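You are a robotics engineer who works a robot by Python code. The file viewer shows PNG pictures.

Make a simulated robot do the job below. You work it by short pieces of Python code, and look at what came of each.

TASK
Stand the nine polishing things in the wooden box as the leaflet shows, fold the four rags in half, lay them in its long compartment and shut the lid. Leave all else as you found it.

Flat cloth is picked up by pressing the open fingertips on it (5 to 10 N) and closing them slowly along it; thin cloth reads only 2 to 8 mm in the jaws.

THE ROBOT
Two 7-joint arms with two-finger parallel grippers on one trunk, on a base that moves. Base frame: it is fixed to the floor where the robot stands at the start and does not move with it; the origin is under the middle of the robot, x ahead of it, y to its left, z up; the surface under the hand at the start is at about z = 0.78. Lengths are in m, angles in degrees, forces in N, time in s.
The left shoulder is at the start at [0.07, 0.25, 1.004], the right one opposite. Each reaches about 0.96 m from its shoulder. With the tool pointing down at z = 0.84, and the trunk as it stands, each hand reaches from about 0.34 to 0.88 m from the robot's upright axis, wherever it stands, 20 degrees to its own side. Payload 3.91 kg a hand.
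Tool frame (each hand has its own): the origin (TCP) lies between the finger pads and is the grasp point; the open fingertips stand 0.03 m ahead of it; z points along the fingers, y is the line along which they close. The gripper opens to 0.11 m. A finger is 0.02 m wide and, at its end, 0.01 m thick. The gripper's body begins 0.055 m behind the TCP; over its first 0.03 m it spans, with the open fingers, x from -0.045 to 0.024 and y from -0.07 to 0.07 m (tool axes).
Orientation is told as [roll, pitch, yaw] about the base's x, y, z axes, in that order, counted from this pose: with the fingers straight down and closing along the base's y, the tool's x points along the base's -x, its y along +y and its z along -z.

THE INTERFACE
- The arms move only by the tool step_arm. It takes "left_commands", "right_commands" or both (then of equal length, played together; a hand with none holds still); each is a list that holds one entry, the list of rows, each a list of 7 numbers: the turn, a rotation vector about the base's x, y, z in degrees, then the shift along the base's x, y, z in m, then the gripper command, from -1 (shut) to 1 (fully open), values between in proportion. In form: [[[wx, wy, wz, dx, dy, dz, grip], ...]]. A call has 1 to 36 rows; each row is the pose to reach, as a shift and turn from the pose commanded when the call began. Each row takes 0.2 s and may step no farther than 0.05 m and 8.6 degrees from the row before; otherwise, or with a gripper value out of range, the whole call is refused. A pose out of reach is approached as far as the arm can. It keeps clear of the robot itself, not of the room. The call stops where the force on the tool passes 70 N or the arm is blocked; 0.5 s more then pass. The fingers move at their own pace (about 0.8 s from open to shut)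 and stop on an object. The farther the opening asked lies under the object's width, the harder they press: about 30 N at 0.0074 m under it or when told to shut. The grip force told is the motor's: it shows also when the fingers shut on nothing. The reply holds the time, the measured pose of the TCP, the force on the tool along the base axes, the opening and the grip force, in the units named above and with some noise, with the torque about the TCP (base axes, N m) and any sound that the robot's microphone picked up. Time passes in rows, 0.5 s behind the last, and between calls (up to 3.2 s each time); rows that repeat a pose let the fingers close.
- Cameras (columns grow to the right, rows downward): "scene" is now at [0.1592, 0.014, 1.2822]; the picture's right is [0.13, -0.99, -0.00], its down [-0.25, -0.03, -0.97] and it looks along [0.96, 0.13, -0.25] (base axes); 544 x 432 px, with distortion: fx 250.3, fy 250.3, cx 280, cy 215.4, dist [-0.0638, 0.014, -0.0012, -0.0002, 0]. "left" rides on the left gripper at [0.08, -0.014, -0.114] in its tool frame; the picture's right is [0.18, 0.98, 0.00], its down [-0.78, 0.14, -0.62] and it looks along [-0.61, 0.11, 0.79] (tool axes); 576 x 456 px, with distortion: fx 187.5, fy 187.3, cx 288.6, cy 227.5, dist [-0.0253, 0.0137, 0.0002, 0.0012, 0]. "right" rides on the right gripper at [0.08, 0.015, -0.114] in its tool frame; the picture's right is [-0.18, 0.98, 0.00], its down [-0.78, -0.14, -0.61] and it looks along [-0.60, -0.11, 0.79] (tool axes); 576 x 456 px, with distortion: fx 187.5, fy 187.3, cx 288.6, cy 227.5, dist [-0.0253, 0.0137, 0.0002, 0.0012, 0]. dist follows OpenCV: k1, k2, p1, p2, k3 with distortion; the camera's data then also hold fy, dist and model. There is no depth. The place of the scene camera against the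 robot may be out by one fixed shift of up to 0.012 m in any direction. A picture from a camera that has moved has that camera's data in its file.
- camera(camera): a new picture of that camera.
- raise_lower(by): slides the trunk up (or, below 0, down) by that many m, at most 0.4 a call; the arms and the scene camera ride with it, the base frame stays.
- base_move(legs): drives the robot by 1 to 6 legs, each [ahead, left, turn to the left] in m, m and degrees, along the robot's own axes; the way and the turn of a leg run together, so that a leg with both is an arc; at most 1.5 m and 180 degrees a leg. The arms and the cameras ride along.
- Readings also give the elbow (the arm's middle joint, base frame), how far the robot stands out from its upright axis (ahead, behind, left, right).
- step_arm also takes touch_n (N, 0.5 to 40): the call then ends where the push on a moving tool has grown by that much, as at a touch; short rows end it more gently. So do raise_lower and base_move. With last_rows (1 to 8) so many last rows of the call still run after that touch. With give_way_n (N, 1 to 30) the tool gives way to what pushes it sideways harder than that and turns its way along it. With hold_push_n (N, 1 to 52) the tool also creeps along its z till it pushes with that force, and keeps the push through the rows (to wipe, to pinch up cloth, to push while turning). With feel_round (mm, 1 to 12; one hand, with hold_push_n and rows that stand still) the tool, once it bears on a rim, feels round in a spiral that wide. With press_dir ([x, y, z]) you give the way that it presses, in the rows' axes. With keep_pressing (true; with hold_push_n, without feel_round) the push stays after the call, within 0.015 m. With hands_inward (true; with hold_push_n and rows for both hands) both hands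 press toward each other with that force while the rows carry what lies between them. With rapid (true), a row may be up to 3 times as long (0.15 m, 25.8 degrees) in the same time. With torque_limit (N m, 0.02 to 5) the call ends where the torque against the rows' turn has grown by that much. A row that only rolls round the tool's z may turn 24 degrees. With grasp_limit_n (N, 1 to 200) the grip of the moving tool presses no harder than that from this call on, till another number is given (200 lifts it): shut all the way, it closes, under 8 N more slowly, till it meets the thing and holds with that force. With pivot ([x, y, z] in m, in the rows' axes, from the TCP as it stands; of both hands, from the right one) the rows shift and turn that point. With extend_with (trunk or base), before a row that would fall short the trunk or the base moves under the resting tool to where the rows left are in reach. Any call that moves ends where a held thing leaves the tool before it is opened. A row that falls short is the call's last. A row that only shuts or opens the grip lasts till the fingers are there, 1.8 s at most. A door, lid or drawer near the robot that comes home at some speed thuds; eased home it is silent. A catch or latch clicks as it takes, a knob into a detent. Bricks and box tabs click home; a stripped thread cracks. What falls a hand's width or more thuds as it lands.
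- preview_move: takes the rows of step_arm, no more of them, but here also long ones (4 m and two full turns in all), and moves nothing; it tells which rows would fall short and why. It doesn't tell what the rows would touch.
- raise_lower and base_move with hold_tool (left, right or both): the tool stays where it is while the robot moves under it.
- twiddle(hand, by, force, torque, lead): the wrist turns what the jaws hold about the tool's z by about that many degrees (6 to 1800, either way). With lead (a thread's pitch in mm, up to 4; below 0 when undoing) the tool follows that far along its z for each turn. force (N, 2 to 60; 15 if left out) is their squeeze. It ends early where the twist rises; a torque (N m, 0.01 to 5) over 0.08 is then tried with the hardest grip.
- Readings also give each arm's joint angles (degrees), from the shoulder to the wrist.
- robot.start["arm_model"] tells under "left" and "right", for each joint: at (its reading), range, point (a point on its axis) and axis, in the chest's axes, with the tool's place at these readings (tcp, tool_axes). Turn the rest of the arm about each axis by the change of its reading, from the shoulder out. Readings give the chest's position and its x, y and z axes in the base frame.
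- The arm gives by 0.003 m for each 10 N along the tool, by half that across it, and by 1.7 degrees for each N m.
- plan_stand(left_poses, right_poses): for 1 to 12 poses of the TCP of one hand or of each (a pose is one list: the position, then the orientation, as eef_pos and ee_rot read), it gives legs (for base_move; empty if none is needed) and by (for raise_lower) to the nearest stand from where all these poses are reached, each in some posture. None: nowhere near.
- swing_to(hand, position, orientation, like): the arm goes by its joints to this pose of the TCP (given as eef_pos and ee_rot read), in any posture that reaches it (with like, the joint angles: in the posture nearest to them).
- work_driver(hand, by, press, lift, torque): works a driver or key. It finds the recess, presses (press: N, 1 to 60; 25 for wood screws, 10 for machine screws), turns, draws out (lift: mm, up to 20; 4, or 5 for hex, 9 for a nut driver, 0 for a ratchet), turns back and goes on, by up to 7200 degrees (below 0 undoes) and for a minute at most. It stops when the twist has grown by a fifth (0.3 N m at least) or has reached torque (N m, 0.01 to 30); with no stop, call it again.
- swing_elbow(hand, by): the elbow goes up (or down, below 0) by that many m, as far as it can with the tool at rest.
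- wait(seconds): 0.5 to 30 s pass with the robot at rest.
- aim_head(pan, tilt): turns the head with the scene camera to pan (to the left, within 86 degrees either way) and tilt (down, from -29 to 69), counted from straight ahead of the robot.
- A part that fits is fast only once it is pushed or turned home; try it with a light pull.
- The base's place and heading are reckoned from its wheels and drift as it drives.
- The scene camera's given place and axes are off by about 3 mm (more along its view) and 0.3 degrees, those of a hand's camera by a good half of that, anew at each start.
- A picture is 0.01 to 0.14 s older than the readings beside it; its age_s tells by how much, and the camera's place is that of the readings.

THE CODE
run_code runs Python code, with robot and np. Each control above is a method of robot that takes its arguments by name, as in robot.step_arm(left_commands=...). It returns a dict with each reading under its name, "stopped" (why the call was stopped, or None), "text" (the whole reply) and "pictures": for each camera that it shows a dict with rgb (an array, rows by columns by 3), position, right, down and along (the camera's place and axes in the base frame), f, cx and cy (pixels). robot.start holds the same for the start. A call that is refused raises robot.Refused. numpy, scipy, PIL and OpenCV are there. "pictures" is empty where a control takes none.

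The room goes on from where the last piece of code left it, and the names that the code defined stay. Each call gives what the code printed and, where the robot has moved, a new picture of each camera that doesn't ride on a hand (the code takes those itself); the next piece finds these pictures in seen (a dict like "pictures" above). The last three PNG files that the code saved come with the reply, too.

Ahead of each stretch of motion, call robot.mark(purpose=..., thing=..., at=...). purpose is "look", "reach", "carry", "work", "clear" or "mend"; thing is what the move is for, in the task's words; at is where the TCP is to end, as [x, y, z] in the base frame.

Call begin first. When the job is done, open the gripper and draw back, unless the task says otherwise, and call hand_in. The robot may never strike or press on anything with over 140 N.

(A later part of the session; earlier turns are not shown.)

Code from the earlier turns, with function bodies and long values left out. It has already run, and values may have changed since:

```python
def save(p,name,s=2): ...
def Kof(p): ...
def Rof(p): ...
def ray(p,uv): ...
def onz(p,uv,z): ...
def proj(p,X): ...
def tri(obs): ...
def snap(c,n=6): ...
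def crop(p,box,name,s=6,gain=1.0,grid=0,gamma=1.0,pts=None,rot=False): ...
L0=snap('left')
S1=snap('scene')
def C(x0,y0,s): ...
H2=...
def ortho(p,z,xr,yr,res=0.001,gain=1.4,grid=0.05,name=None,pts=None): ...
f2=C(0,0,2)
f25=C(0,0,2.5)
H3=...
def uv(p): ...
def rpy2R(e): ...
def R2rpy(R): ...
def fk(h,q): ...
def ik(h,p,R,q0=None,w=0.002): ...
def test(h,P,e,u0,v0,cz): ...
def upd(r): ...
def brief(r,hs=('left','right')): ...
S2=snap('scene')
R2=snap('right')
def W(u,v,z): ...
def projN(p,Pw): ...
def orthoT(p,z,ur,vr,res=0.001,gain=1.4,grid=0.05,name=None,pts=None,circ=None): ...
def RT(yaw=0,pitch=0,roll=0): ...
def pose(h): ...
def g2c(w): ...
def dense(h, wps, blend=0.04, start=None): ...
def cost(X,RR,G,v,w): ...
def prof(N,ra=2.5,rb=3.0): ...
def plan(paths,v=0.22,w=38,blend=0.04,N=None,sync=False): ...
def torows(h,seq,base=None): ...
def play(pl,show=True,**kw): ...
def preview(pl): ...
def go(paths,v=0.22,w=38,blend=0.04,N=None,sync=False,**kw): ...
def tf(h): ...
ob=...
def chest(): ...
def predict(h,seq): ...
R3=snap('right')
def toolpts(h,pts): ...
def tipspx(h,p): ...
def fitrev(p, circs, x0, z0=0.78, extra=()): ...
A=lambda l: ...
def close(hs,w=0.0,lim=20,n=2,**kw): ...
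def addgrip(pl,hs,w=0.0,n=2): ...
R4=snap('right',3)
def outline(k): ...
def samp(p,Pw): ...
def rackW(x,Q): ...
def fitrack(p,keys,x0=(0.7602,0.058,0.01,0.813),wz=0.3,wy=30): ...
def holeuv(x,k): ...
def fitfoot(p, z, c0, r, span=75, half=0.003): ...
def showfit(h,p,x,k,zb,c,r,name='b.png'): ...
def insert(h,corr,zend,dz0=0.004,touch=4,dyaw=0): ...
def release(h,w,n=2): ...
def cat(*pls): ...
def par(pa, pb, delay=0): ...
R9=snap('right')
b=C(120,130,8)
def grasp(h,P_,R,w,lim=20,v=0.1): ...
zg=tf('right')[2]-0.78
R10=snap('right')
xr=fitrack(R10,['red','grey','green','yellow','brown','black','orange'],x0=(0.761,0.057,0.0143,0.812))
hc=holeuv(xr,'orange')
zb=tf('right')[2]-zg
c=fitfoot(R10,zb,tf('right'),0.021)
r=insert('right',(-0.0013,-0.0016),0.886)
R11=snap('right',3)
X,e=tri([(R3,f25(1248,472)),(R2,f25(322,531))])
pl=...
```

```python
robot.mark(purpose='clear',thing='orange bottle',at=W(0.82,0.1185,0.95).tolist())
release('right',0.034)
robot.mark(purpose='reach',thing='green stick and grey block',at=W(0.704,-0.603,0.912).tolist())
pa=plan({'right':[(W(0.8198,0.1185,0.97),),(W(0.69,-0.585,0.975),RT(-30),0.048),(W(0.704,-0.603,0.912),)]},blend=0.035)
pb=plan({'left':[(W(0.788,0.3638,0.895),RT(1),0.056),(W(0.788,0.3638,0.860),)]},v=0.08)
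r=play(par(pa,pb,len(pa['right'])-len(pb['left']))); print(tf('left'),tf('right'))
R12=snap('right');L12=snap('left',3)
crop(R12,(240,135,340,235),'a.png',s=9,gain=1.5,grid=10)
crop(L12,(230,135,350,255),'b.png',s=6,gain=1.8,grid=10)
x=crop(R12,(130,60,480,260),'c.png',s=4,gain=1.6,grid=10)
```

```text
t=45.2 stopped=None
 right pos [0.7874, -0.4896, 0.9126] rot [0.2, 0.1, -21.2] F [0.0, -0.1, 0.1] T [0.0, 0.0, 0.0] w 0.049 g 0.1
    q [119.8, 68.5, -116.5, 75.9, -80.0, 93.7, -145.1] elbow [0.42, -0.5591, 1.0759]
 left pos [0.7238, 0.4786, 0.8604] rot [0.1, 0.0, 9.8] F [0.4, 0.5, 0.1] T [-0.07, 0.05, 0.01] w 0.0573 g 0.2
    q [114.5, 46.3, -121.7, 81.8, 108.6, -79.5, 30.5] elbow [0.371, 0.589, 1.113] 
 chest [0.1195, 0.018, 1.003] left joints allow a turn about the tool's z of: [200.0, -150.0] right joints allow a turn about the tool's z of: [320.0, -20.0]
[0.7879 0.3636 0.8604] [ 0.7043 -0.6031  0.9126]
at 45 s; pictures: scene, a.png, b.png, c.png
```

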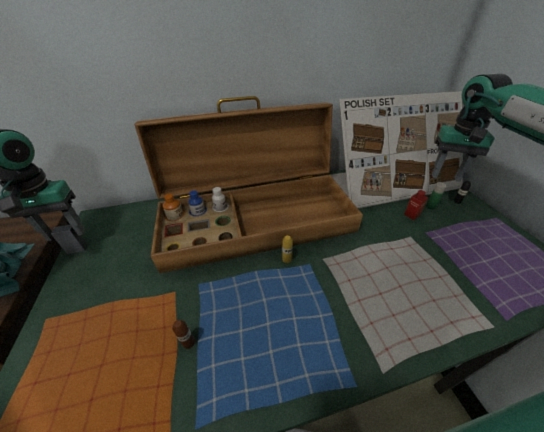

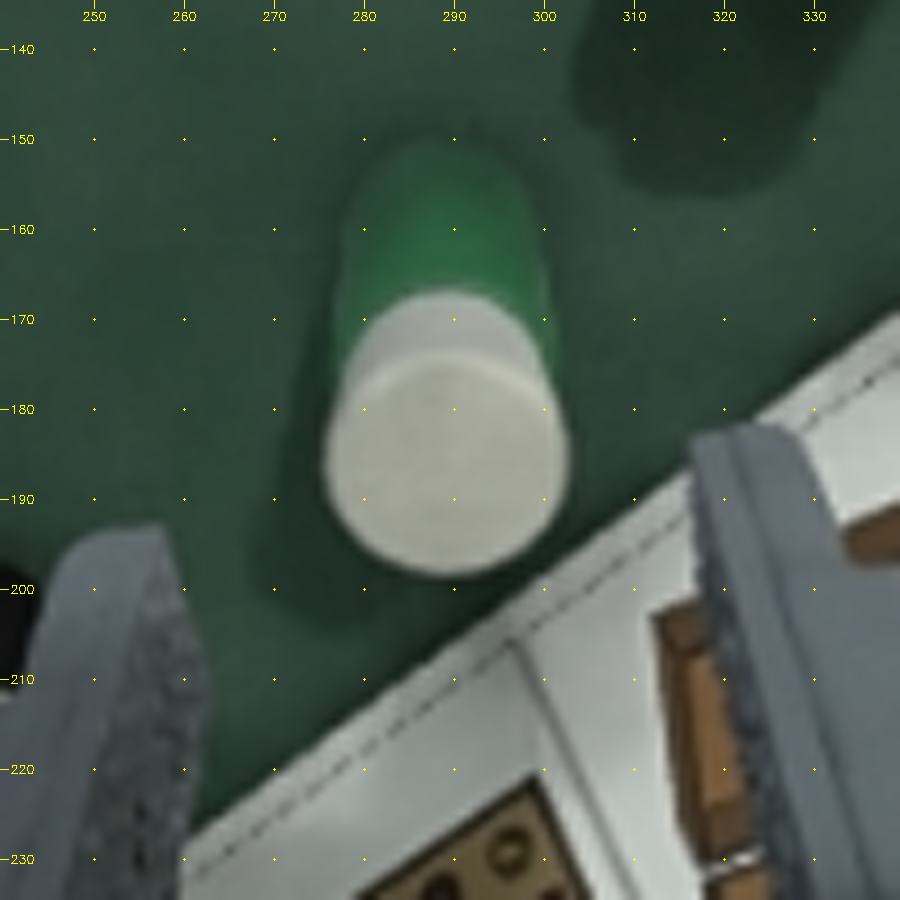

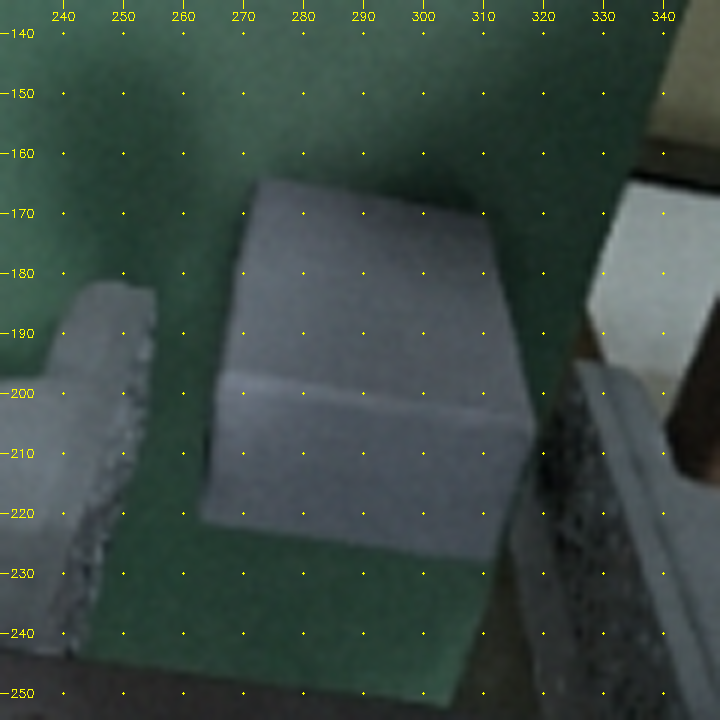

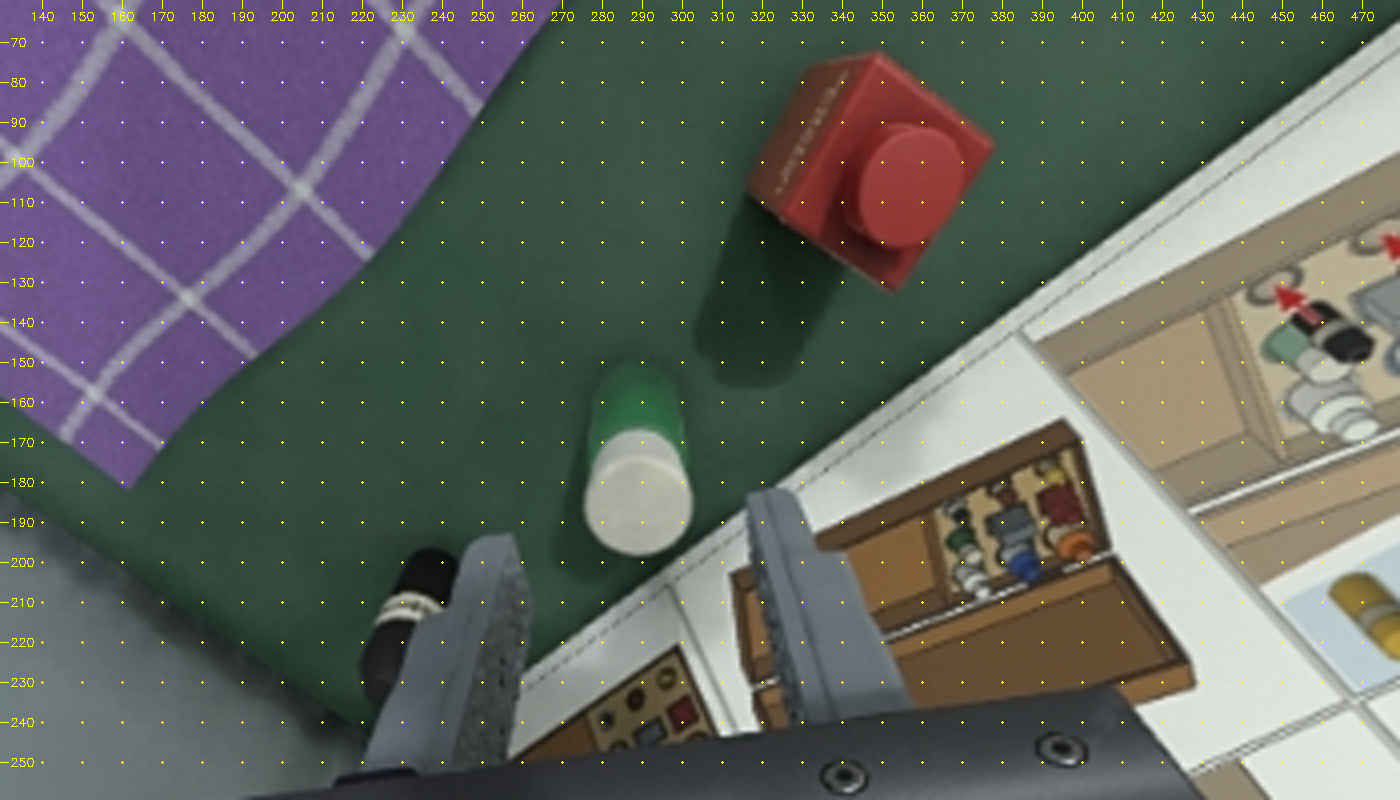

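```python
a=C(240,135,9)
x0=dict(u=.704,v=-.603,zt=.078,zc=.06,r=.014,rc=.013)
fg=fitrev(R12,[('zt','rc',A([(447,353),(324,465),(571,463),(448,576),(360,385),(535,385),(360,543),(535,543)])),('zc','rc',A([(447,289),(385,311),(510,312)])),('0','r',A([(440,136),(380,163),(497,163)]))],x0)
X,e=tri([(R12,a(447,464)),(R3,f25(941,261)),ob['green'][0]]);print(uv(X),e)
c_=C(130,60,4)
X,e=tri([(R12,c_(880,51)),(R9,b(848,632)),(R2,C(10,70,6)(830,266))]);print('red sh',uv(X),e)
Q=np.array([uv(onz(R12,c_(*q),X[2])) for q in [(880,51),(997,145),(894,293),(782,222)]]);print(Q,Q.mean(0))
d=np.roll(Q,-1,0)-Q; print(np.degrees(np.arctan2(d[:,1],d[:,0])),np.linalg.norm(d,axis=1))
X,e=tri([(R12,c_(911,186)),(R9,b(868,806)),ob['red'][1]]);print('red top',uv(X),e)
g_=C(230,135,6)
print([uv(onz(L12,g_(*q),0.849)) for q in [(218,375),(535,425),(492,560),(201,520)]])
```

```text
{'u': np.float64(0.7028), 'v': np.float64(-0.6017), 'zt': np.float64(0.0824), 'zc': np.float64(0.0654), 'r': np.float64(0.0114), 'rc': np.float64(0.0129)} rms 0.27
[ 0.704  -0.6028  0.8579] [array([-0.3,  0.2]), array([0.9, 0.3]), array([ 0. , -0.5])]
red sh [ 0.6674 -0.5121  0.8439] [array([-0.1,  0.8]), array([-0.1,  0.7]), array([ 0.2, -0.8])]
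[[ 0.667  -0.5119  0.8439]
 [ 0.6952 -0.501   0.8439]
 [ 0.7063 -0.5301  0.8439]
 [ 0.6787 -0.5416  0.8439]] [ 0.6868 -0.5212  0.8439]
[  20.9714  -69.0593 -157.4528  111.466 ] [0.0302 0.0311 0.0299 0.032 ]
red top [ 0.6865 -0.5206  0.8602] [array([0.2, 0.4]), array([-0.7,  0.5]), array([ 0.6, -0.3])]
[array([0.7779, 0.3447, 0.849 ]), array([0.7771, 0.3852, 0.849 ]), array([0.7993, 0.3858, 0.849 ]), array([0.8004, 0.3452, 0.849 ])]
at 45 s; pictures: none, as the robot has not moved
```

```python
pl=plan({'right':[(W(0.7036,-0.6027,0.8745),RT(-30),0.04)],'left':[(W(0.7885,0.3645,0.859),RT(1.2),0.052)]},v=0.1)
pl=addgrip(addgrip(pl,[],n=1),['left','right'])
r=play(pl,grasp_limit_n=20)
assert 0.021<r['right_width']<0.03 and 0.036<r['left_width']<0.044
zg=tf('right')[2]-0.78; zgL=tf('left')[2]-0.78
robot.mark(purpose='carry',thing='green stick to its hole',at=W(0.7618,-0.002,0.919).tolist())
pa=plan({'right':[(W(0.7036,-0.6027,0.975),),(W(0.758,-0.004,0.965),RT(0)),(W(0.7618,-0.002,0.919),)]},blend=0.025,v=0.22)
pb=plan({'left':[(W(0.7885,0.3645,0.965),),(W(0.765,0.31,0.97),RT(0.85))]},blend=0.03,v=0.12)
r=play(par(pa,pb,0)); print(tf('right'))
R13=snap('right')
xr=fitrack(R13,['red','grey','green','yellow','brown','black'],x0=(0.761,0.057,0.0143,0.812)); hc=holeuv(xr,'green'); zb=tf('right')[2]-zg
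c=fitfoot(R13,zb,tf('right'),0.0142); print(hc,'corr',hc[:2]-c)
showfit('right',R13,xr,'green',zb,c,0.0142)
```

```text
t=47.9 stopped=None
 right pos [0.786, -0.4892, 0.8741] rot [0.0, -0.1, -21.4] F [0.1, -0.2, 0.2] T [0.01, 0.02, 0.0] w 0.0253 g 17.4
    q [118.0, 69.2, -119.3, 77.6, -80.2, 89.0, -144.3] elbow [0.4181, -0.561, 1.0679]
 left pos [0.7244, 0.4798, 0.8591] rot [0.3, -0.2, 9.8] F [0.7, 1.2, 1.6] T [0.05, 0.06, 0.0] w 0.0411 g 17.9
    q [114.4, 46.3, -121.7, 81.7, 108.2, -79.4, 30.5] elbow [0.3719, 0.589, 1.1119] 
 chest [0.1195, 0.0181, 1.0027] left joints allow a turn about the tool's z of: [200.0, -150.0] right joints allow a turn about the tool's z of: [320.0, -20.0]
t=53.0 stopped=None
 right pos [0.7539, 0.1134, 0.9193] rot [-0.1, 0.1, 8.5] F [0.0, -0.2, 0.0] T [0.02, 0.0, 0.0] w 0.0253 g 17.8
    q [111.4, 11.5, -106.6, 75.8, -66.8, 84.1, -120.0] elbow [0.597, -0.2239, 1.1429]
 left pos [0.7095, 0.4216, 0.9697] rot [-0.3, 0.0, 9.8] F [0.2, 0.1, -0.6] T [-0.02, 0.04, 0.0] w 0.0411 g 17.1
    q [123.1, 43.2, -117.5, 84.6, 113.7, -88.7, 36.7] elbow [0.366, 0.5719, 1.1621] 
 chest [0.12, 0.0196, 1.003] left joints allow a turn about the tool's z of: [210.0, -140.0] right joints allow a turn about the tool's z of: [310.0, -50.0]
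[ 0.7624 -0.0019  0.9193]
rack [0.7609 0.0569 0.0156 0.8118] n 229 mad 0.12 dr -0.0000
foot [ 0.7634 -0.0021] mad 0.11
[ 0.7618 -0.0031  0.8118] corr [-0.0016 -0.001 ]
at 53 s; pictures: scene, b.png
```

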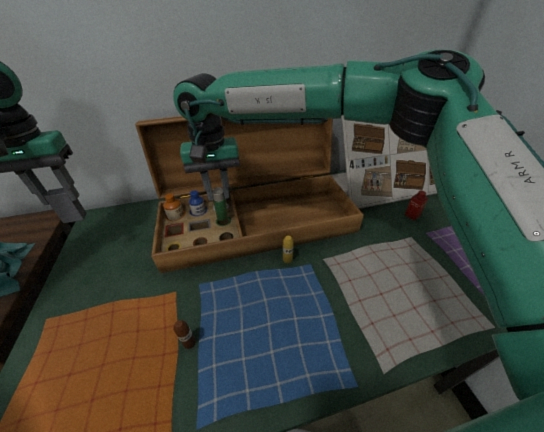

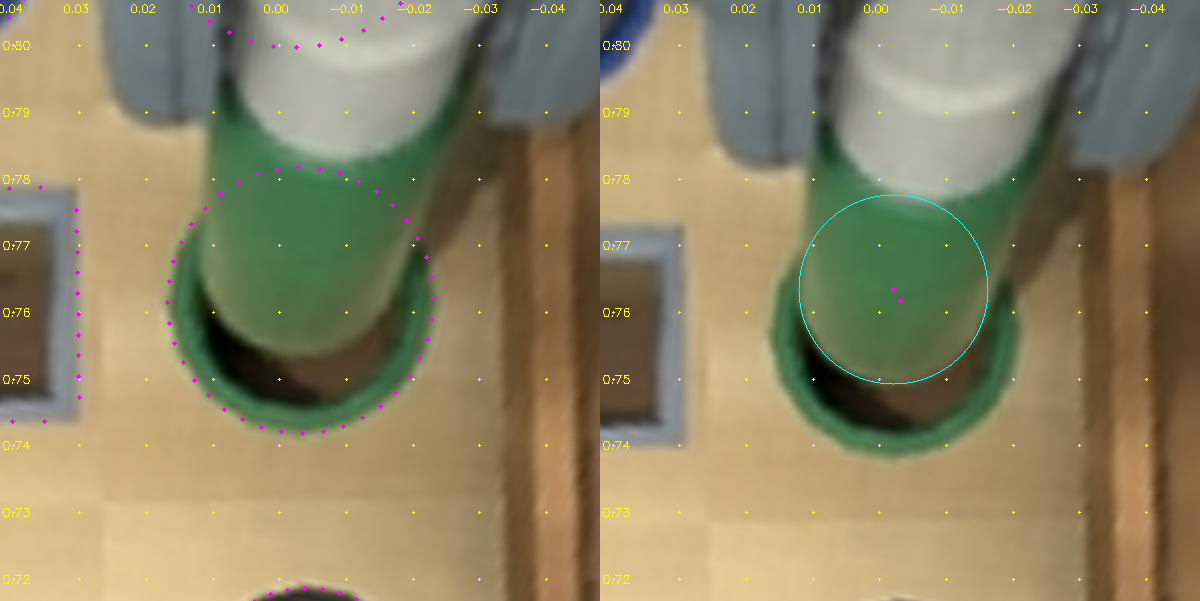

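```python
r=insert('right',(-0.0013,-0.001),zg+0.7835)
assert tf('right')[2]-zg<0.790
robot.mark(purpose='clear',thing='green stick',at=W(0.761,-0.003,0.94).tolist())
release('right',0.037)
robot.mark(purpose='carry',thing='grey block to its slot',at=W(0.760,0.058,zgL+0.824).tolist())
t0=tf('right')
pa=plan({'right':[(W(t0[0],t0[1],0.955),),(W(0.687,-0.50,0.96),RT(-68.5),0.05),(W(0.6868,-0.521,0.915),)]},blend=0.035)
pb=plan({'left':[(W(0.758,0.058,0.965),RT(0.85)),(W(0.760,0.058,zgL+0.824),)]},blend=0.025,v=0.15)
pl=par(pa,pb,3); print(min(np.linalg.norm(a_[0]-b_[0]) for a_,b_ in zip(pl['left'],pl['right'])))
r=play(pl); print(tf('left'),tf('right'))
R14=snap('right');L14=snap('left')
xr=fitrack(L14,['red','grey','yellow','brown','black'],x0=(0.760,0.058,0.0143,0.814)); hc=holeuv(xr,'grey'); zb=tf('left')[2]-zgL
print(hc)
showfit('left',L14,xr,'grey',zb,tf('left'),(0.0115,0.0205))
x=crop(R14,(240,135,340,235),'a.png',s=9,gain=1.6,grid=10)
```

```text
t=55.6 stopped=stopped in row 10 (right hand): the force on the tool changed by as much as was asked; the commanded pose now lies on the row's line, as far along as the tool got
 right pos [0.7525, 0.1124, 0.8809] rot [-0.1, 0.1, 8.6] F [0.0, -0.2, 0.4] T [0.05, -0.03, 0.01] w 0.0253 g 17.8
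    q [108.6, 11.9, -107.7, 77.6, -69.2, 81.1, -118.8] elbow [0.6039, -0.226, 1.124] 
 chest [0.1199, 0.0198, 1.0029] right joints allow a turn about the tool's z of: [310.0, -50.0] stopped in row 10 (right hand): the force on the tool changed by as much as was asked; the commanded pose now lies on the row's line, as far along as the tool got
[ 0.7608 -0.0027  0.8809]
0.31735749778959604
t=61.0 stopped=None
 right pos [0.7573, -0.4108, 0.9154] rot [0.0, -0.1, -59.3] F [-0.1, -0.2, 0.2] T [0.03, -0.01, 0.0] w 0.0493 g 0.0
    q [125.8, 68.0, -121.8, 89.8, -77.6, 91.8, -93.9] elbow [0.414, -0.559, 1.0911]
 left pos [0.7422, 0.1722, 0.9038] rot [-0.1, 0.0, 9.9] F [0.3, 0.0, -0.6] T [0.0, 0.05, 0.01] w 0.0411 g 18.2
    q [115.3, 18.0, -114.4, 82.5, 116.4, -78.3, 58.0] elbow [0.481, 0.433, 1.1609] 
 chest [0.1198, 0.0174, 1.0028] left joints allow a turn about the tool's z of: [230.0, -130.0] right joints allow a turn about the tool's z of: [260.0, -70.0]
[0.7597 0.058  0.9038] [ 0.6864 -0.5206  0.9154]
rack [0.7604 0.0586 0.016  0.8139] n 181 mad 0.10 dr -0.0000
[0.7604 0.0586 0.8139]
at 61 s; pictures: scene, b.png, a.png
```

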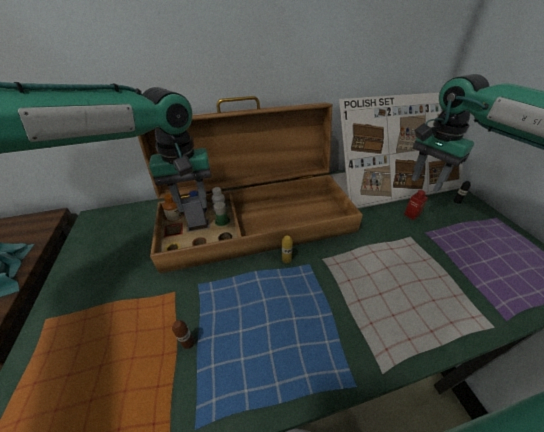

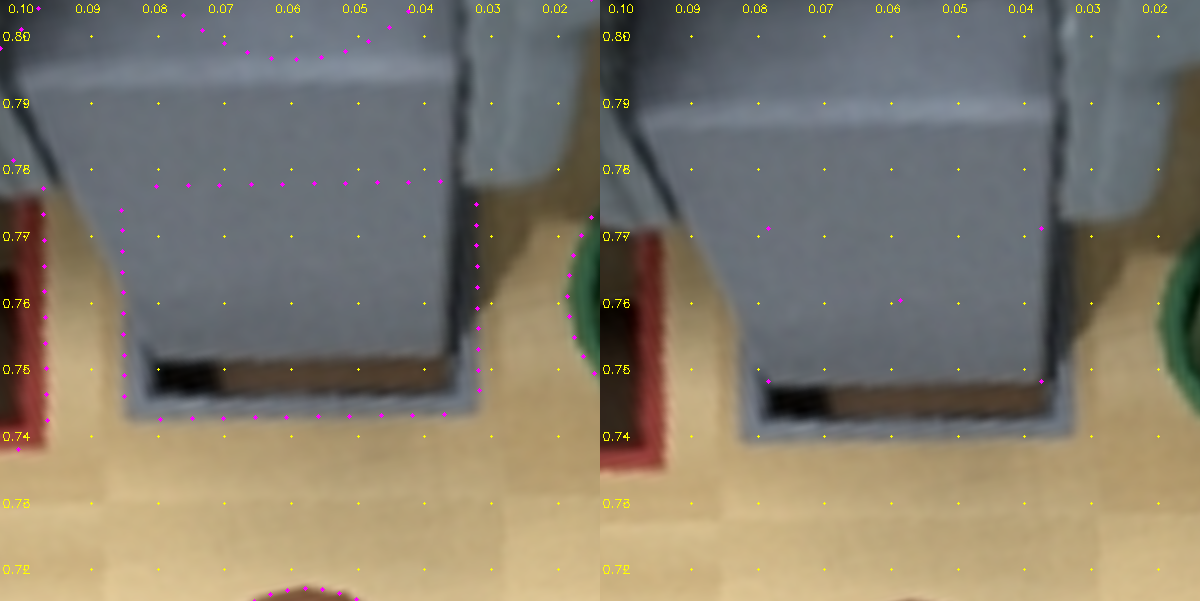

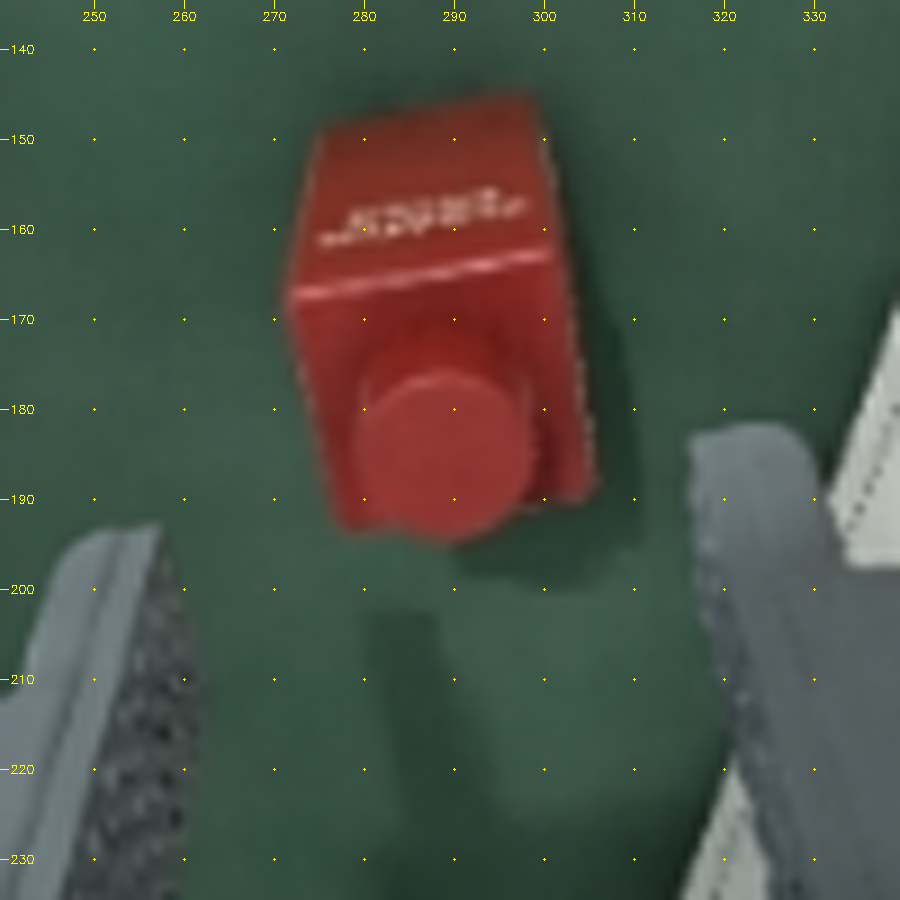

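```python
r=insert('left',(0.0008,0.0004),zgL+0.7835)
a=C(240,135,9)
Q=np.array([uv(onz(R14,a(*q),0.8435)) for q in [(286,297),(562,251),(600,497),(336,536)]]);print(Q,Q.mean(0))
d=np.roll(Q,-1,0)-Q; print(np.degrees(np.arctan2(d[:,1],d[:,0])),np.linalg.norm(d,axis=1))
print([uv(onz(R14,a(*q),0.78)) for q in [(322,125),(536,88)]])
X,e=tri([(R14,a(444,457)),(R12,c_(911,186)),(R9,b(868,806))]);print('red top',uv(X),e)
L15=snap('left',3); x=crop(L15,(220,130,360,270),'a.png',s=6,gain=1.5,grid=10)
```

```text
t=63.5 stopped=stopped in row 10 (left hand): the force on the tool changed by as much as was asked; the commanded pose now lies on the row's line, as far along as the tool got
 left pos [0.7433, 0.1725, 0.8675] rot [0.0, 0.1, 9.4] F [0.4, 0.3, 0.3] T [-0.03, 0.0, 0.02] w 0.0411 g 17.4
    q [112.9, 17.8, -116.1, 83.2, 114.5, -75.2, 58.2] elbow [0.4882, 0.432, 1.1451] 
 chest [0.1198, 0.0173, 1.0028] left joints allow a turn about the tool's z of: [230.0, -130.0] stopped in row 10 (left hand): the force on the tool changed by as much as was asked; the commanded pose now lies on the row's line, as far along as the tool got
[0.7608 0.0581 0.8675]
[[ 0.6667 -0.5123  0.8435]
 [ 0.6957 -0.501   0.8435]
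 [ 0.7075 -0.5291  0.8435]
 [ 0.6772 -0.5407  0.8435]] [ 0.6868 -0.5208  0.8435]
[  21.1823  -67.1667 -159.0297  110.1606] [0.0311 0.0304 0.0325 0.0303]
[array([ 0.6669, -0.5109,  0.78  ]), array([ 0.6954, -0.4999,  0.78  ])]
red top [ 0.6866 -0.5204  0.8591] [array([ 0.1, -0.1]), array([0.2, 0.2]), array([-0.3, -0.1])]
at 64 s; pictures: scene, a.png
```

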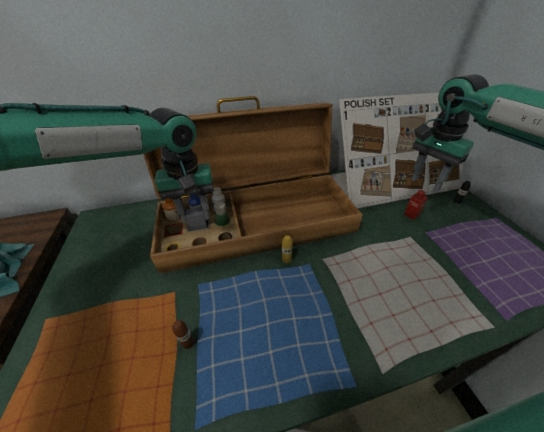

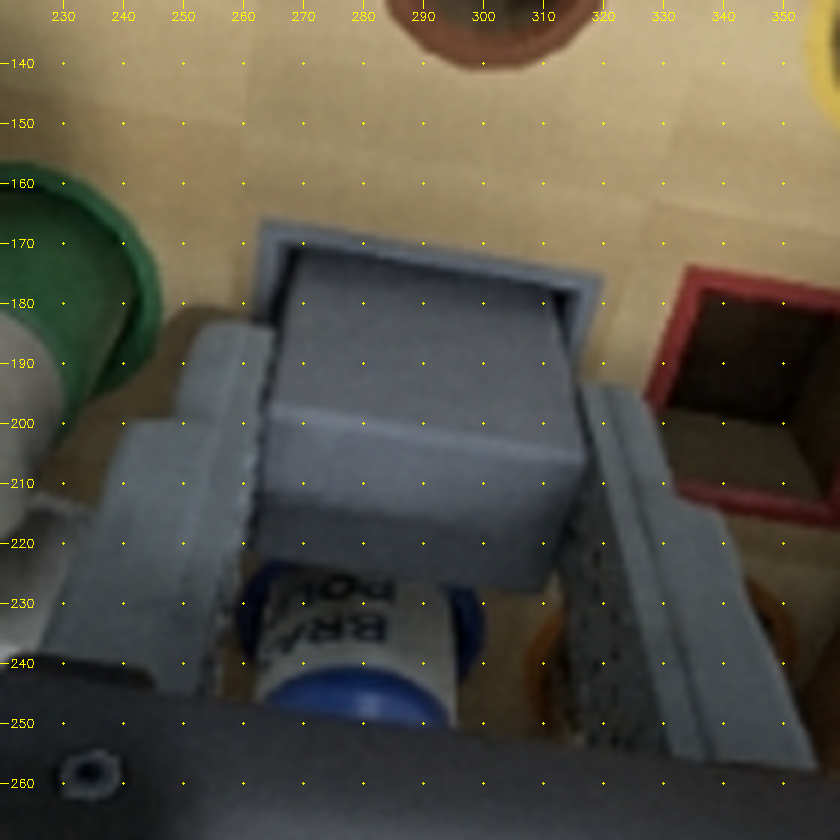

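```python
robot.mark(purpose='clear',thing='grey block',at=W(0.761,0.058,0.93).tolist())
release('left',0.048)
robot.mark(purpose='reach',thing='red bottle and brown tube',at=W(0.6868,-0.5205,0.861).tolist())
t0=tf('left')
pa=plan({'left':[(W(t0[0],t0[1],0.94),),(W(0.50,0.087,0.945),RT(-15),0.044),(W(0.489,0.087,0.905),)]},blend=0.03,v=0.18)
pb=addgrip(addgrip(plan({'right':[(W(0.6868,-0.5205,0.861),RT(-68.7),0.045)]},v=0.1),[],n=1),['right'],n=5)
pl=par(pa,pb,max(0,len(pa['left'])-len(pb['right']))); preview(pl); predict('left',pl['left'])
r=play(pl,grasp_limit_n=20); print(tf('left'),tf('right'))
L16=snap('left');R16=snap('right',3)
crop(L16,(240,135,340,235),'a.png',s=9,gain=1.8,grid=10)
x=crop(R16,(220,130,360,270),'b.png',s=6,gain=1.5,grid=10)
```

```text
13 rows: every row is in reach
left q [ 126.   32. -110.  131.  114.  -71.   76.] err 0.0000 elbow [0.475  0.4402 1.2064]
t=67.1 stopped=None
 left pos [0.469, 0.1598, 0.9051] rot [0.1, -0.3, -6.1] F [0.2, 0.0, -0.2] T [0.0, 0.03, 0.01] w 0.0451 g 0.1
    q [126.9, 31.5, -109.5, 132.2, 114.4, -71.0, 76.8] elbow [0.4009, 0.5081, 1.208]
 right pos [0.7578, -0.41, 0.861] rot [0.1, 0.2, -59.8] F [-0.1, 0.0, 0.2] T [0.0, -0.01, 0.0] w 0.0306 g 16.6
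    q [121.2, 68.9, -123.3, 91.1, -79.3, 85.7, -93.1] elbow [0.417, -0.561, 1.0763] 
 chest [0.1189, 0.0173, 1.0028] left joints allow a turn about the tool's z of: [260.0, -140.0] right joints allow a turn about the tool's z of: [260.0, -80.0]
[0.4878 0.087  0.9051] [ 0.6871 -0.5199  0.861 ]
at 67 s; pictures: scene, a.png, b.png
```

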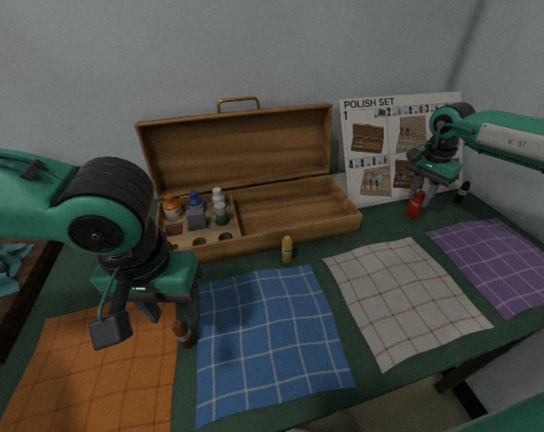

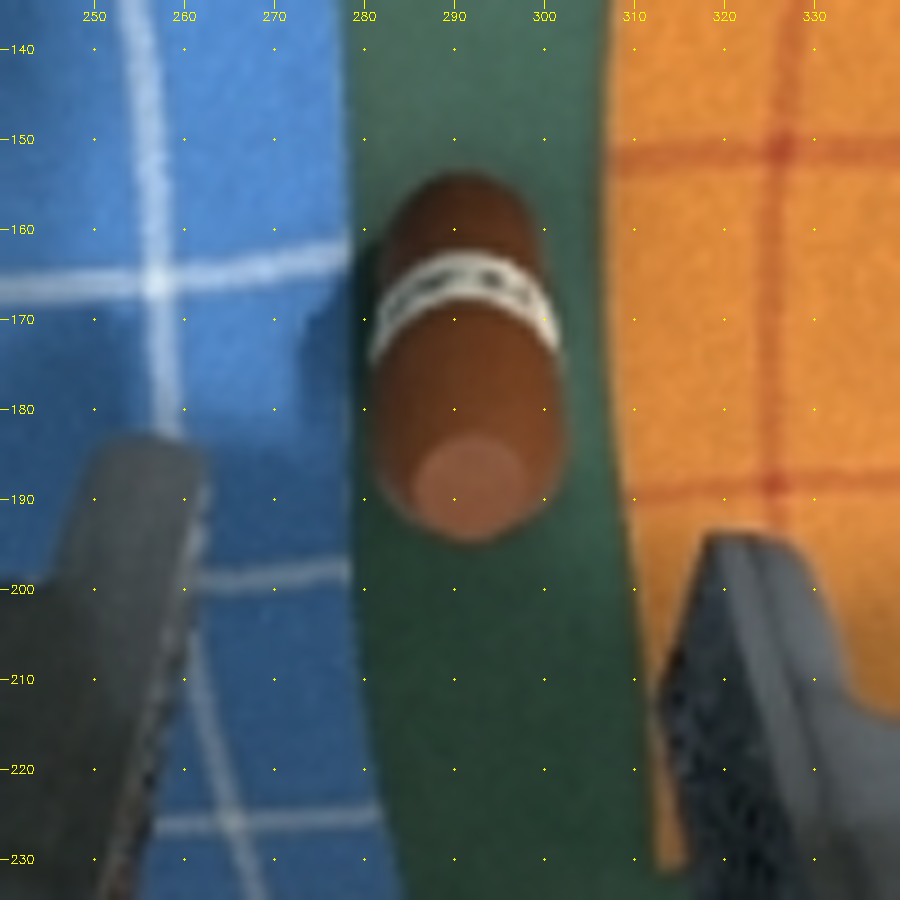

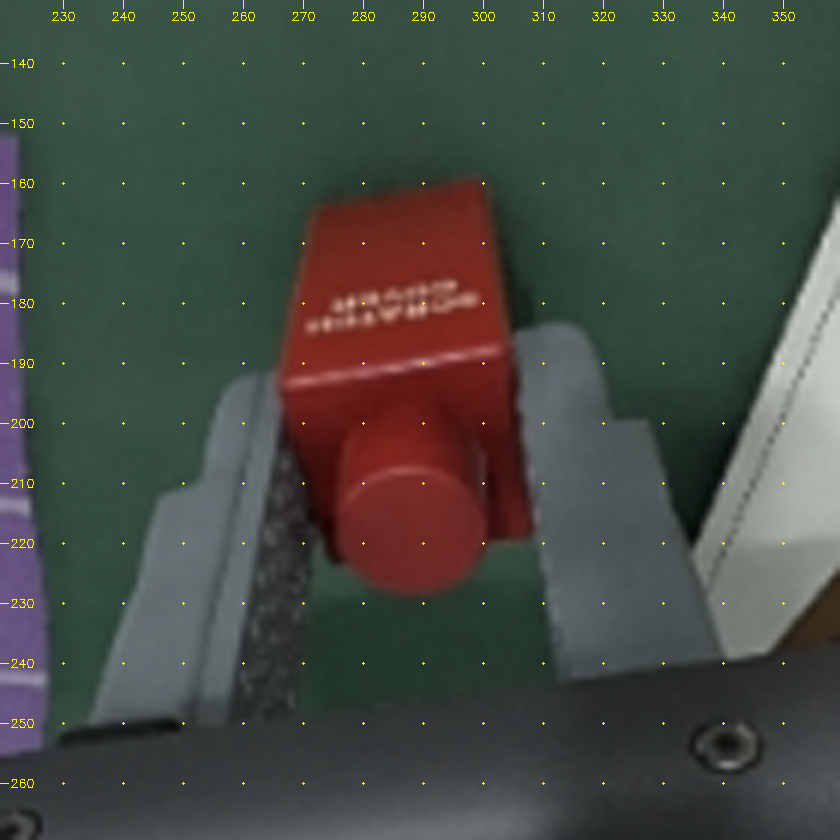

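```python
a=C(240,135,9)
x0=dict(u=.489,v=.087,zt=.068,zs=.058,r=.011,rc=.007,zl=0.04,zk=0.025)
ft=fitrev(L16,[('zt','rc',A([(470,435),(413,488),(528,488),(470,542),(430,451),(510,451),(430,527),(510,527)])),('zs','r',A([(372,440),(567,432),(385,487),(555,480)])),('zl','r',A([(467,297),(410,315),(525,315),(375,362),(558,352)])),('zk','r',A([(465,253),(410,272),(520,272)])),('0','r',A([(462,171),(412,192),(512,190)]))],x0)
X,e=tri([(L16,a(470,488)),H3['brown_top'][0]]);print(uv(X),e)
X,e=tri([(R4,C(220,130,6)(722,555)),(R2,C(10,70,6)(348,507)),H2['black_top'][1]]);print('black',uv(X),e)
```

```text
{'u': np.float64(0.4883), 'v': np.float64(0.0902), 'zt': np.float64(0.0732), 'zs': np.float64(0.0605), 'r': np.float64(0.0112), 'rc': np.float64(0.0062), 'zl': np.float64(0.0466), 'zk': np.float64(0.0323)} rms 0.14
[0.4894 0.0893 0.8514] [array([-0.9,  0.5]), array([ 0.6, -0.3])]
black [ 0.7024 -0.7012  0.8502] [array([ 0.4, -2.1]), array([0.4, 0.8]), array([-0.9, -0. ])]
at 67 s; pictures: none, as the robot has not moved
```

```python
zg=tf('right')[2]-0.78
robot.mark(purpose='reach',thing='brown tube',at=W(0.4885,0.0898,0.854).tolist())
r=grasp('left',W(0.4885,0.0898,0.854),RT(-15),0.036)
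assert 0.018<r['left_width']<0.025
zgL=tf('left')[2]-0.78
robot.mark(purpose='carry',thing='red bottle to its hole',at=W(0.760,0.1175,zg+0.824).tolist())
pa=plan({'right':[(W(0.687,-0.52,0.975),),(W(0.70,0.0,0.975),RT(-12)),(W(0.755,0.1175,0.965),RT(0.85)),(W(0.760,0.1175,zg+0.824),)]},blend=[0.025,0.05,0.02],v=0.22)
pb=plan({'left':[(W(0.4885,0.09,0.93),),(W(0.58,0.36,0.96),RT(-5))]},blend=0.04,v=0.16)
pl=par(pa,pb,0); preview(pl); print(min(np.linalg.norm(a_[0]-b_[0]) for a_,b_ in zip(pl['left'],pl['right'])))
r=play(pl); print(tf('right'))
R17=snap('right')
xr=fitrack(R17,['red','yellow','brown','black'],x0=(0.761,0.057,0.0152,0.812)); hc=holeuv(xr,'red'); zb=tf('right')[2]-zg
print(hc)
showfit('right',R17,xr,'red',zb,tf('right'),(0.0155,0.0155))
```

```text
t=69.6 stopped=None
 left pos [0.4701, 0.1625, 0.854] rot [-0.2, 0.3, -6.5] F [0.0, -1.0, 1.1] T [-0.11, 0.05, 0.0] w 0.0208 g 17.8
    q [122.0, 30.2, -114.2, 133.6, 106.7, -66.8, 79.1] elbow [0.423, 0.5041, 1.1849] 
 chest [0.1192, 0.0175, 1.0031] left joints allow a turn about the tool's z of: [250.0, -120.0]
[0.4893 0.0895 0.854 ]
22 rows: every row is in reach
0.3013398784029589
t=75.1 stopped=None
 right pos [0.7343, 0.229, 0.9051] rot [-0.1, -0.3, 9.3] F [0.0, -0.3, -0.5] T [0.03, 0.0, 0.0] w 0.0306 g 16.0
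    q [108.1, -4.1, -104.8, 61.6, -66.9, 84.9, -118.5] elbow [0.5899, -0.1159, 1.1209]
 left pos [0.5194, 0.4434, 0.9597] rot [0.1, 0.0, 3.7] F [0.4, -0.1, -0.5] T [0.01, 0.05, 0.0] w 0.0208 g 17.5
    q [133.7, 68.6, -116.6, 118.4, 109.7, -95.7, 42.4] elbow [0.217, 0.6559, 1.1089] 
 chest [0.1193, 0.0204, 1.0023] left joints allow a turn about the tool's z of: [210.0, -130.0] right joints allow a turn about the tool's z of: [310.0, -50.0]
[0.7605 0.1153 0.9051]
rack [0.7612 0.0571 0.0158 0.8124] n 144 mad 0.11 dr -0.0000
[0.7602 0.1171 0.8124]
at 75 s; pictures: scene, b.png
```

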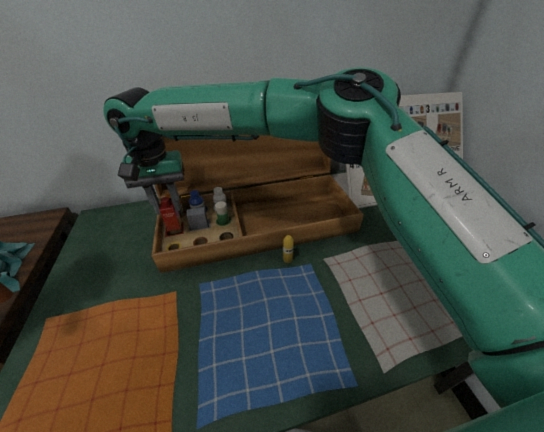

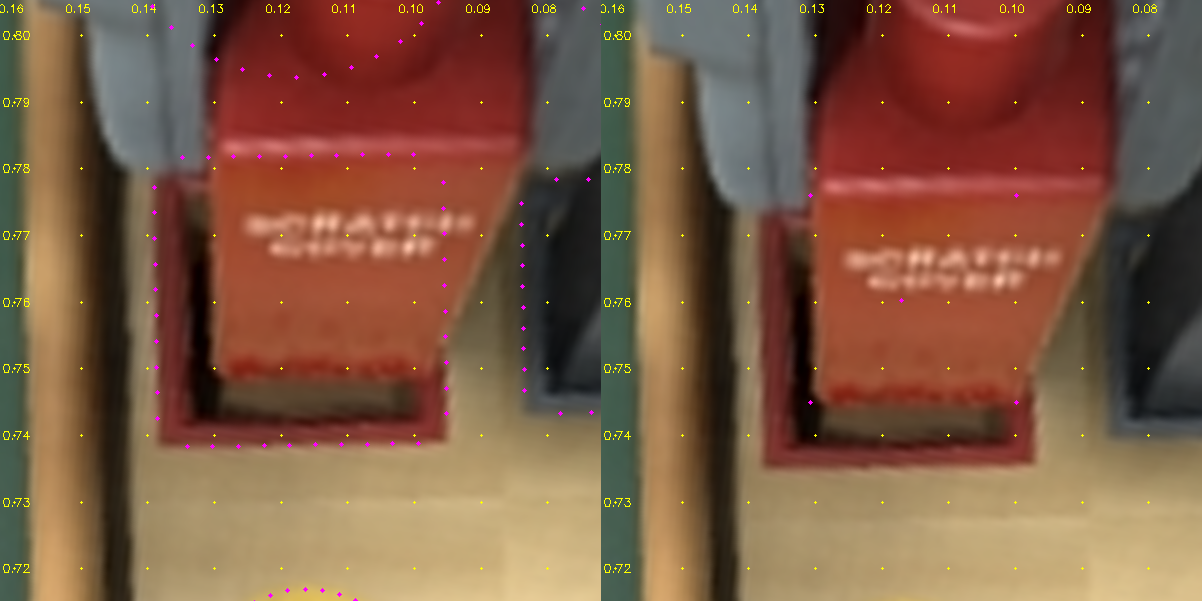

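```python
r=insert('right',(0.0002,0.0025),zg+0.7835,dyaw=0.4)
assert tf('right')[2]-zg<0.790
robot.mark(purpose='clear',thing='red bottle',at=W(0.760,0.118,0.94).tolist())
release('right',0.0385)
robot.mark(purpose='reach',thing='black tube',at=W(0.7015,-0.696,0.905).tolist())
t0=tf('right')
pl=plan({'right':[(W(t0[0],t0[1],0.955),),(W(0.69,-0.60,0.96),RT(-60),0.044),(W(0.7015,-0.690,0.935),RT(-70)),(W(0.7015,-0.696,0.905),)]},blend=[0.03,0.04,0.02])
predict('right',pl['right'])
r=play(pl); print(tf('right'))
R18=snap('right')
crop(R18,(240,135,340,235),'a.png',s=9,gain=2.2,grid=10)
x=crop(R18,(100,60,480,330),'b.png',s=3,gain=1.5,grid=20)
```

```text
t=77.8 stopped=stopped in row 10 (right hand): the force on the tool changed by as much as was asked; the commanded pose now lies on the row's line, as far along as the tool got
 right pos [0.7326, 0.2324, 0.8674] rot [-0.1, -0.2, 9.8] F [0.0, -0.3, 0.9] T [0.04, 0.01, 0.0] w 0.0306 g 16.5
    q [105.2, -4.4, -106.0, 62.4, -68.9, 82.3, -118.1] elbow [0.5951, -0.1129, 1.1019] 
 chest [0.1191, 0.0206, 1.0023] right joints allow a turn about the tool's z of: [310.0, -50.0] stopped in row 10 (right hand): the force on the tool changed by as much as was asked; the commanded pose now lies on the row's line, as far along as the tool got
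[0.7593 0.1189 0.8674]
right q [ 118.   67. -120.   59.  -79.   92. -120.] err 0.0000 elbow [ 0.3416 -0.6095  1.0769]
t=84.4 stopped=None
 right pos [0.7989, -0.5816, 0.9054] rot [0.1, -0.2, -61.5] F [-0.2, -0.1, 0.2] T [0.02, -0.02, 0.0] w 0.0445 g 0.1
    q [118.9, 67.5, -119.7, 60.7, -79.5, 92.6, -119.5] elbow [0.4261, -0.555, 1.0749] 
 chest [0.1188, 0.0179, 1.0022] right joints allow a turn about the tool's z of: [290.0, -50.0]
[ 0.7017 -0.6958  0.9054]
at 84 s; pictures: scene, a.png, b.png
```

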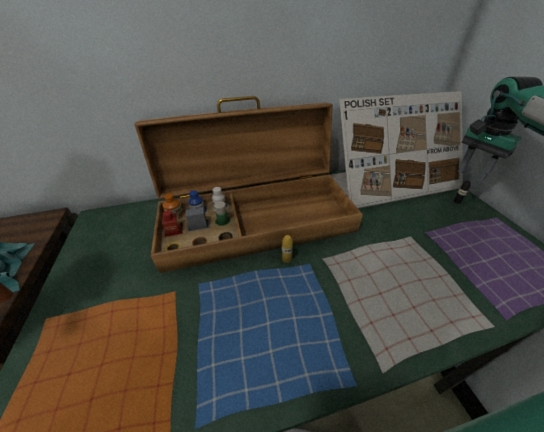

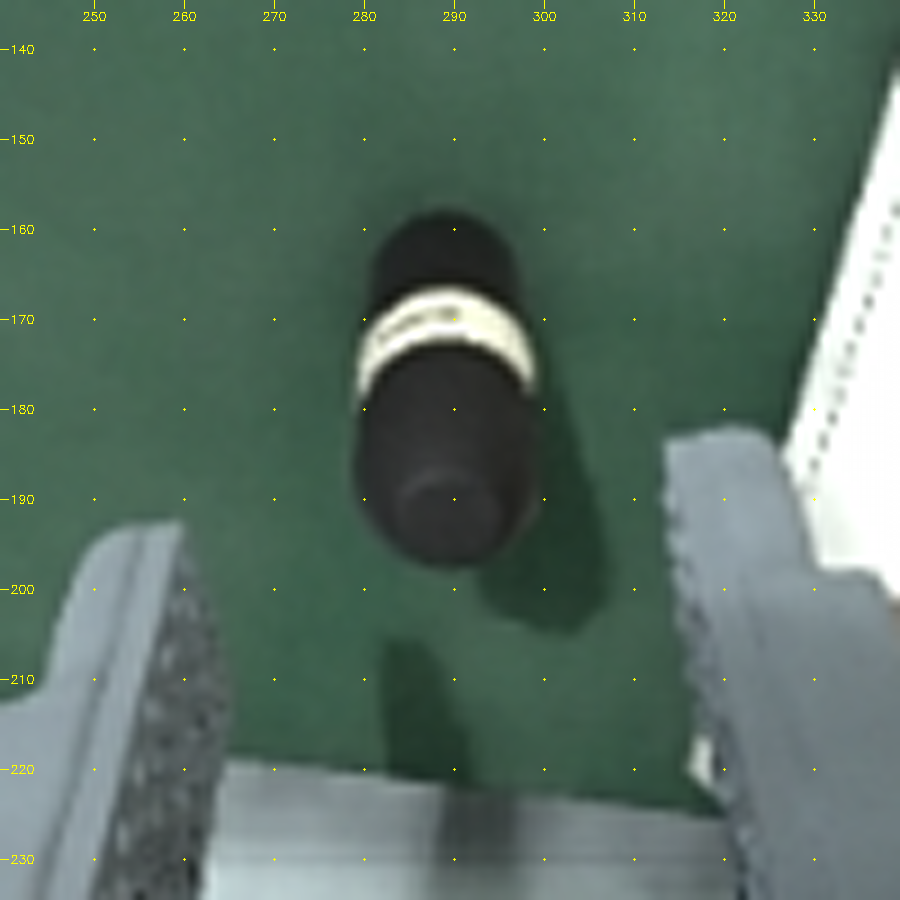

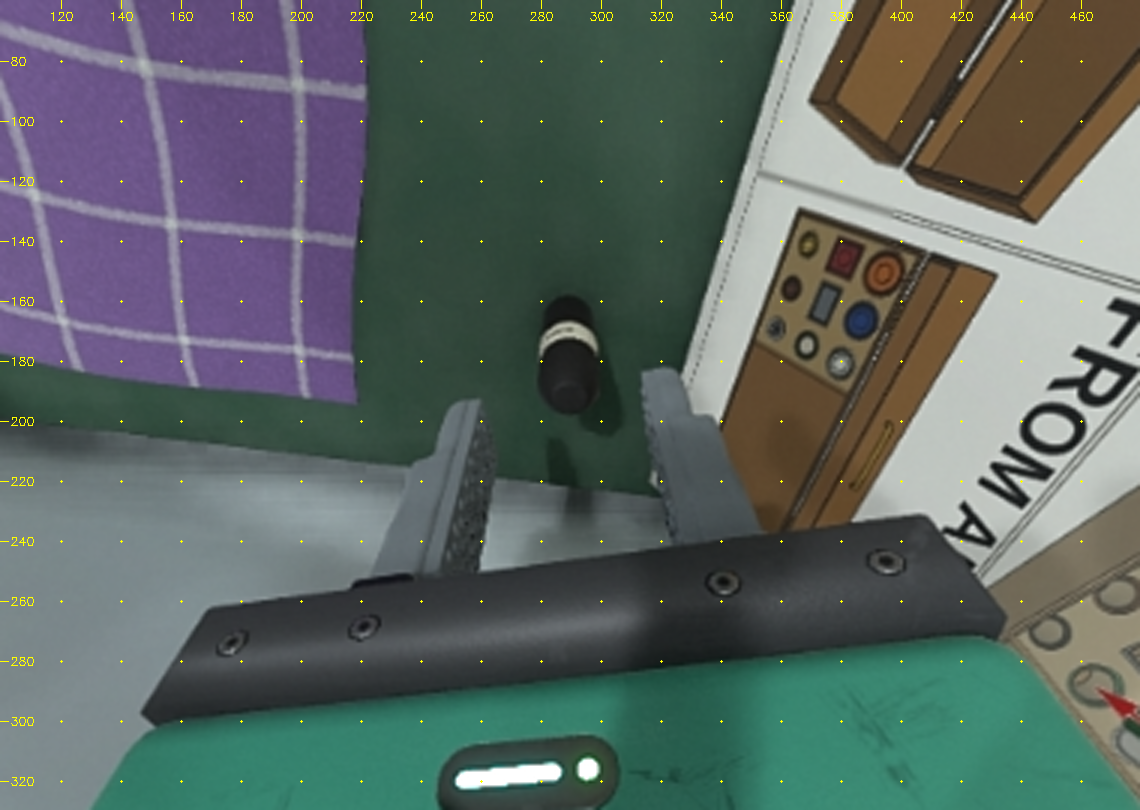

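```python
a=C(240,135,9)
t=uv(onz(R18,a(450,519),0.852)); c=fitfoot(R18,0.78,t,0.011); print(t,c)
g=(t[:2]+c)/2
assert np.linalg.norm(g-[0.7015,-0.697])<0.008
r=grasp('right',W(g[0],g[1],0.855),RT(-70),0.036)
assert 0.018<r['right_width']<0.025
zg=tf('right')[2]-0.78
robot.mark(purpose='carry',thing='black tube to its hole',at=W(0.702,-0.0035,zg+0.824).tolist())
pl=plan({'right':[(W(g[0],g[1],0.955),),(W(0.698,-0.006,0.95),RT(0)),(W(0.702,-0.0035,zg+0.824),)]},blend=[0.03,0.02],v=0.22)
r=play(pl); print(tf('right'))
R19=snap('right')
xr=fitrack(R19,['red','green','grey','yellow','brown','black'],x0=(0.761,0.057,0.0155,0.812),wz=2,wy=200); hc=holeuv(xr,'black'); zb=tf('right')[2]-zg
c=fitfoot(R19,zb,tf('right'),0.011); print(hc,'corr',hc[:2]-c)
showfit('right',R19,xr,'black',zb,c,0.011)
```

```text
foot [ 0.7032 -0.7022] mad 0.10
[ 0.7035 -0.7014  0.852 ] [ 0.7032 -0.7022]
t=87.2 stopped=None
 right pos [0.8013, -0.5879, 0.8541] rot [-0.2, 0.2, -61.1] F [0.0, 0.0, 0.2] T [0.0, 0.0, 0.0] w 0.021 g 17.1
    q [113.2, 68.1, -119.5, 60.2, -78.7, 87.6, -120.8] elbow [0.4299, -0.5559, 1.0589] 
 chest [0.1189, 0.0179, 1.0022] right joints allow a turn about the tool's z of: [290.0, -50.0]
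[ 0.7032 -0.7023  0.8541]
t=92.6 stopped=None
 right pos [0.6938, 0.1025, 0.8983] rot [0.1, -0.1, 8.6] F [0.1, -0.1, -0.1] T [0.01, 0.02, 0.0] w 0.021 g 17.8
    q [111.5, 15.8, -105.6, 90.0, -69.4, 80.9, -110.4] elbow [0.5963, -0.255, 1.1411] 
 chest [0.1189, 0.0201, 1.0025] right joints allow a turn about the tool's z of: [310.0, -60.0]
[ 0.7013 -0.0036  0.8983]
rack [0.7608 0.0571 0.0163 0.8117] n 150 mad 0.12 dr -0.0000
foot [ 0.7007 -0.004 ] mad 0.35
[ 0.7018 -0.0038  0.8117] corr [0.0011 0.0002]
at 93 s; pictures: scene, b.png
```

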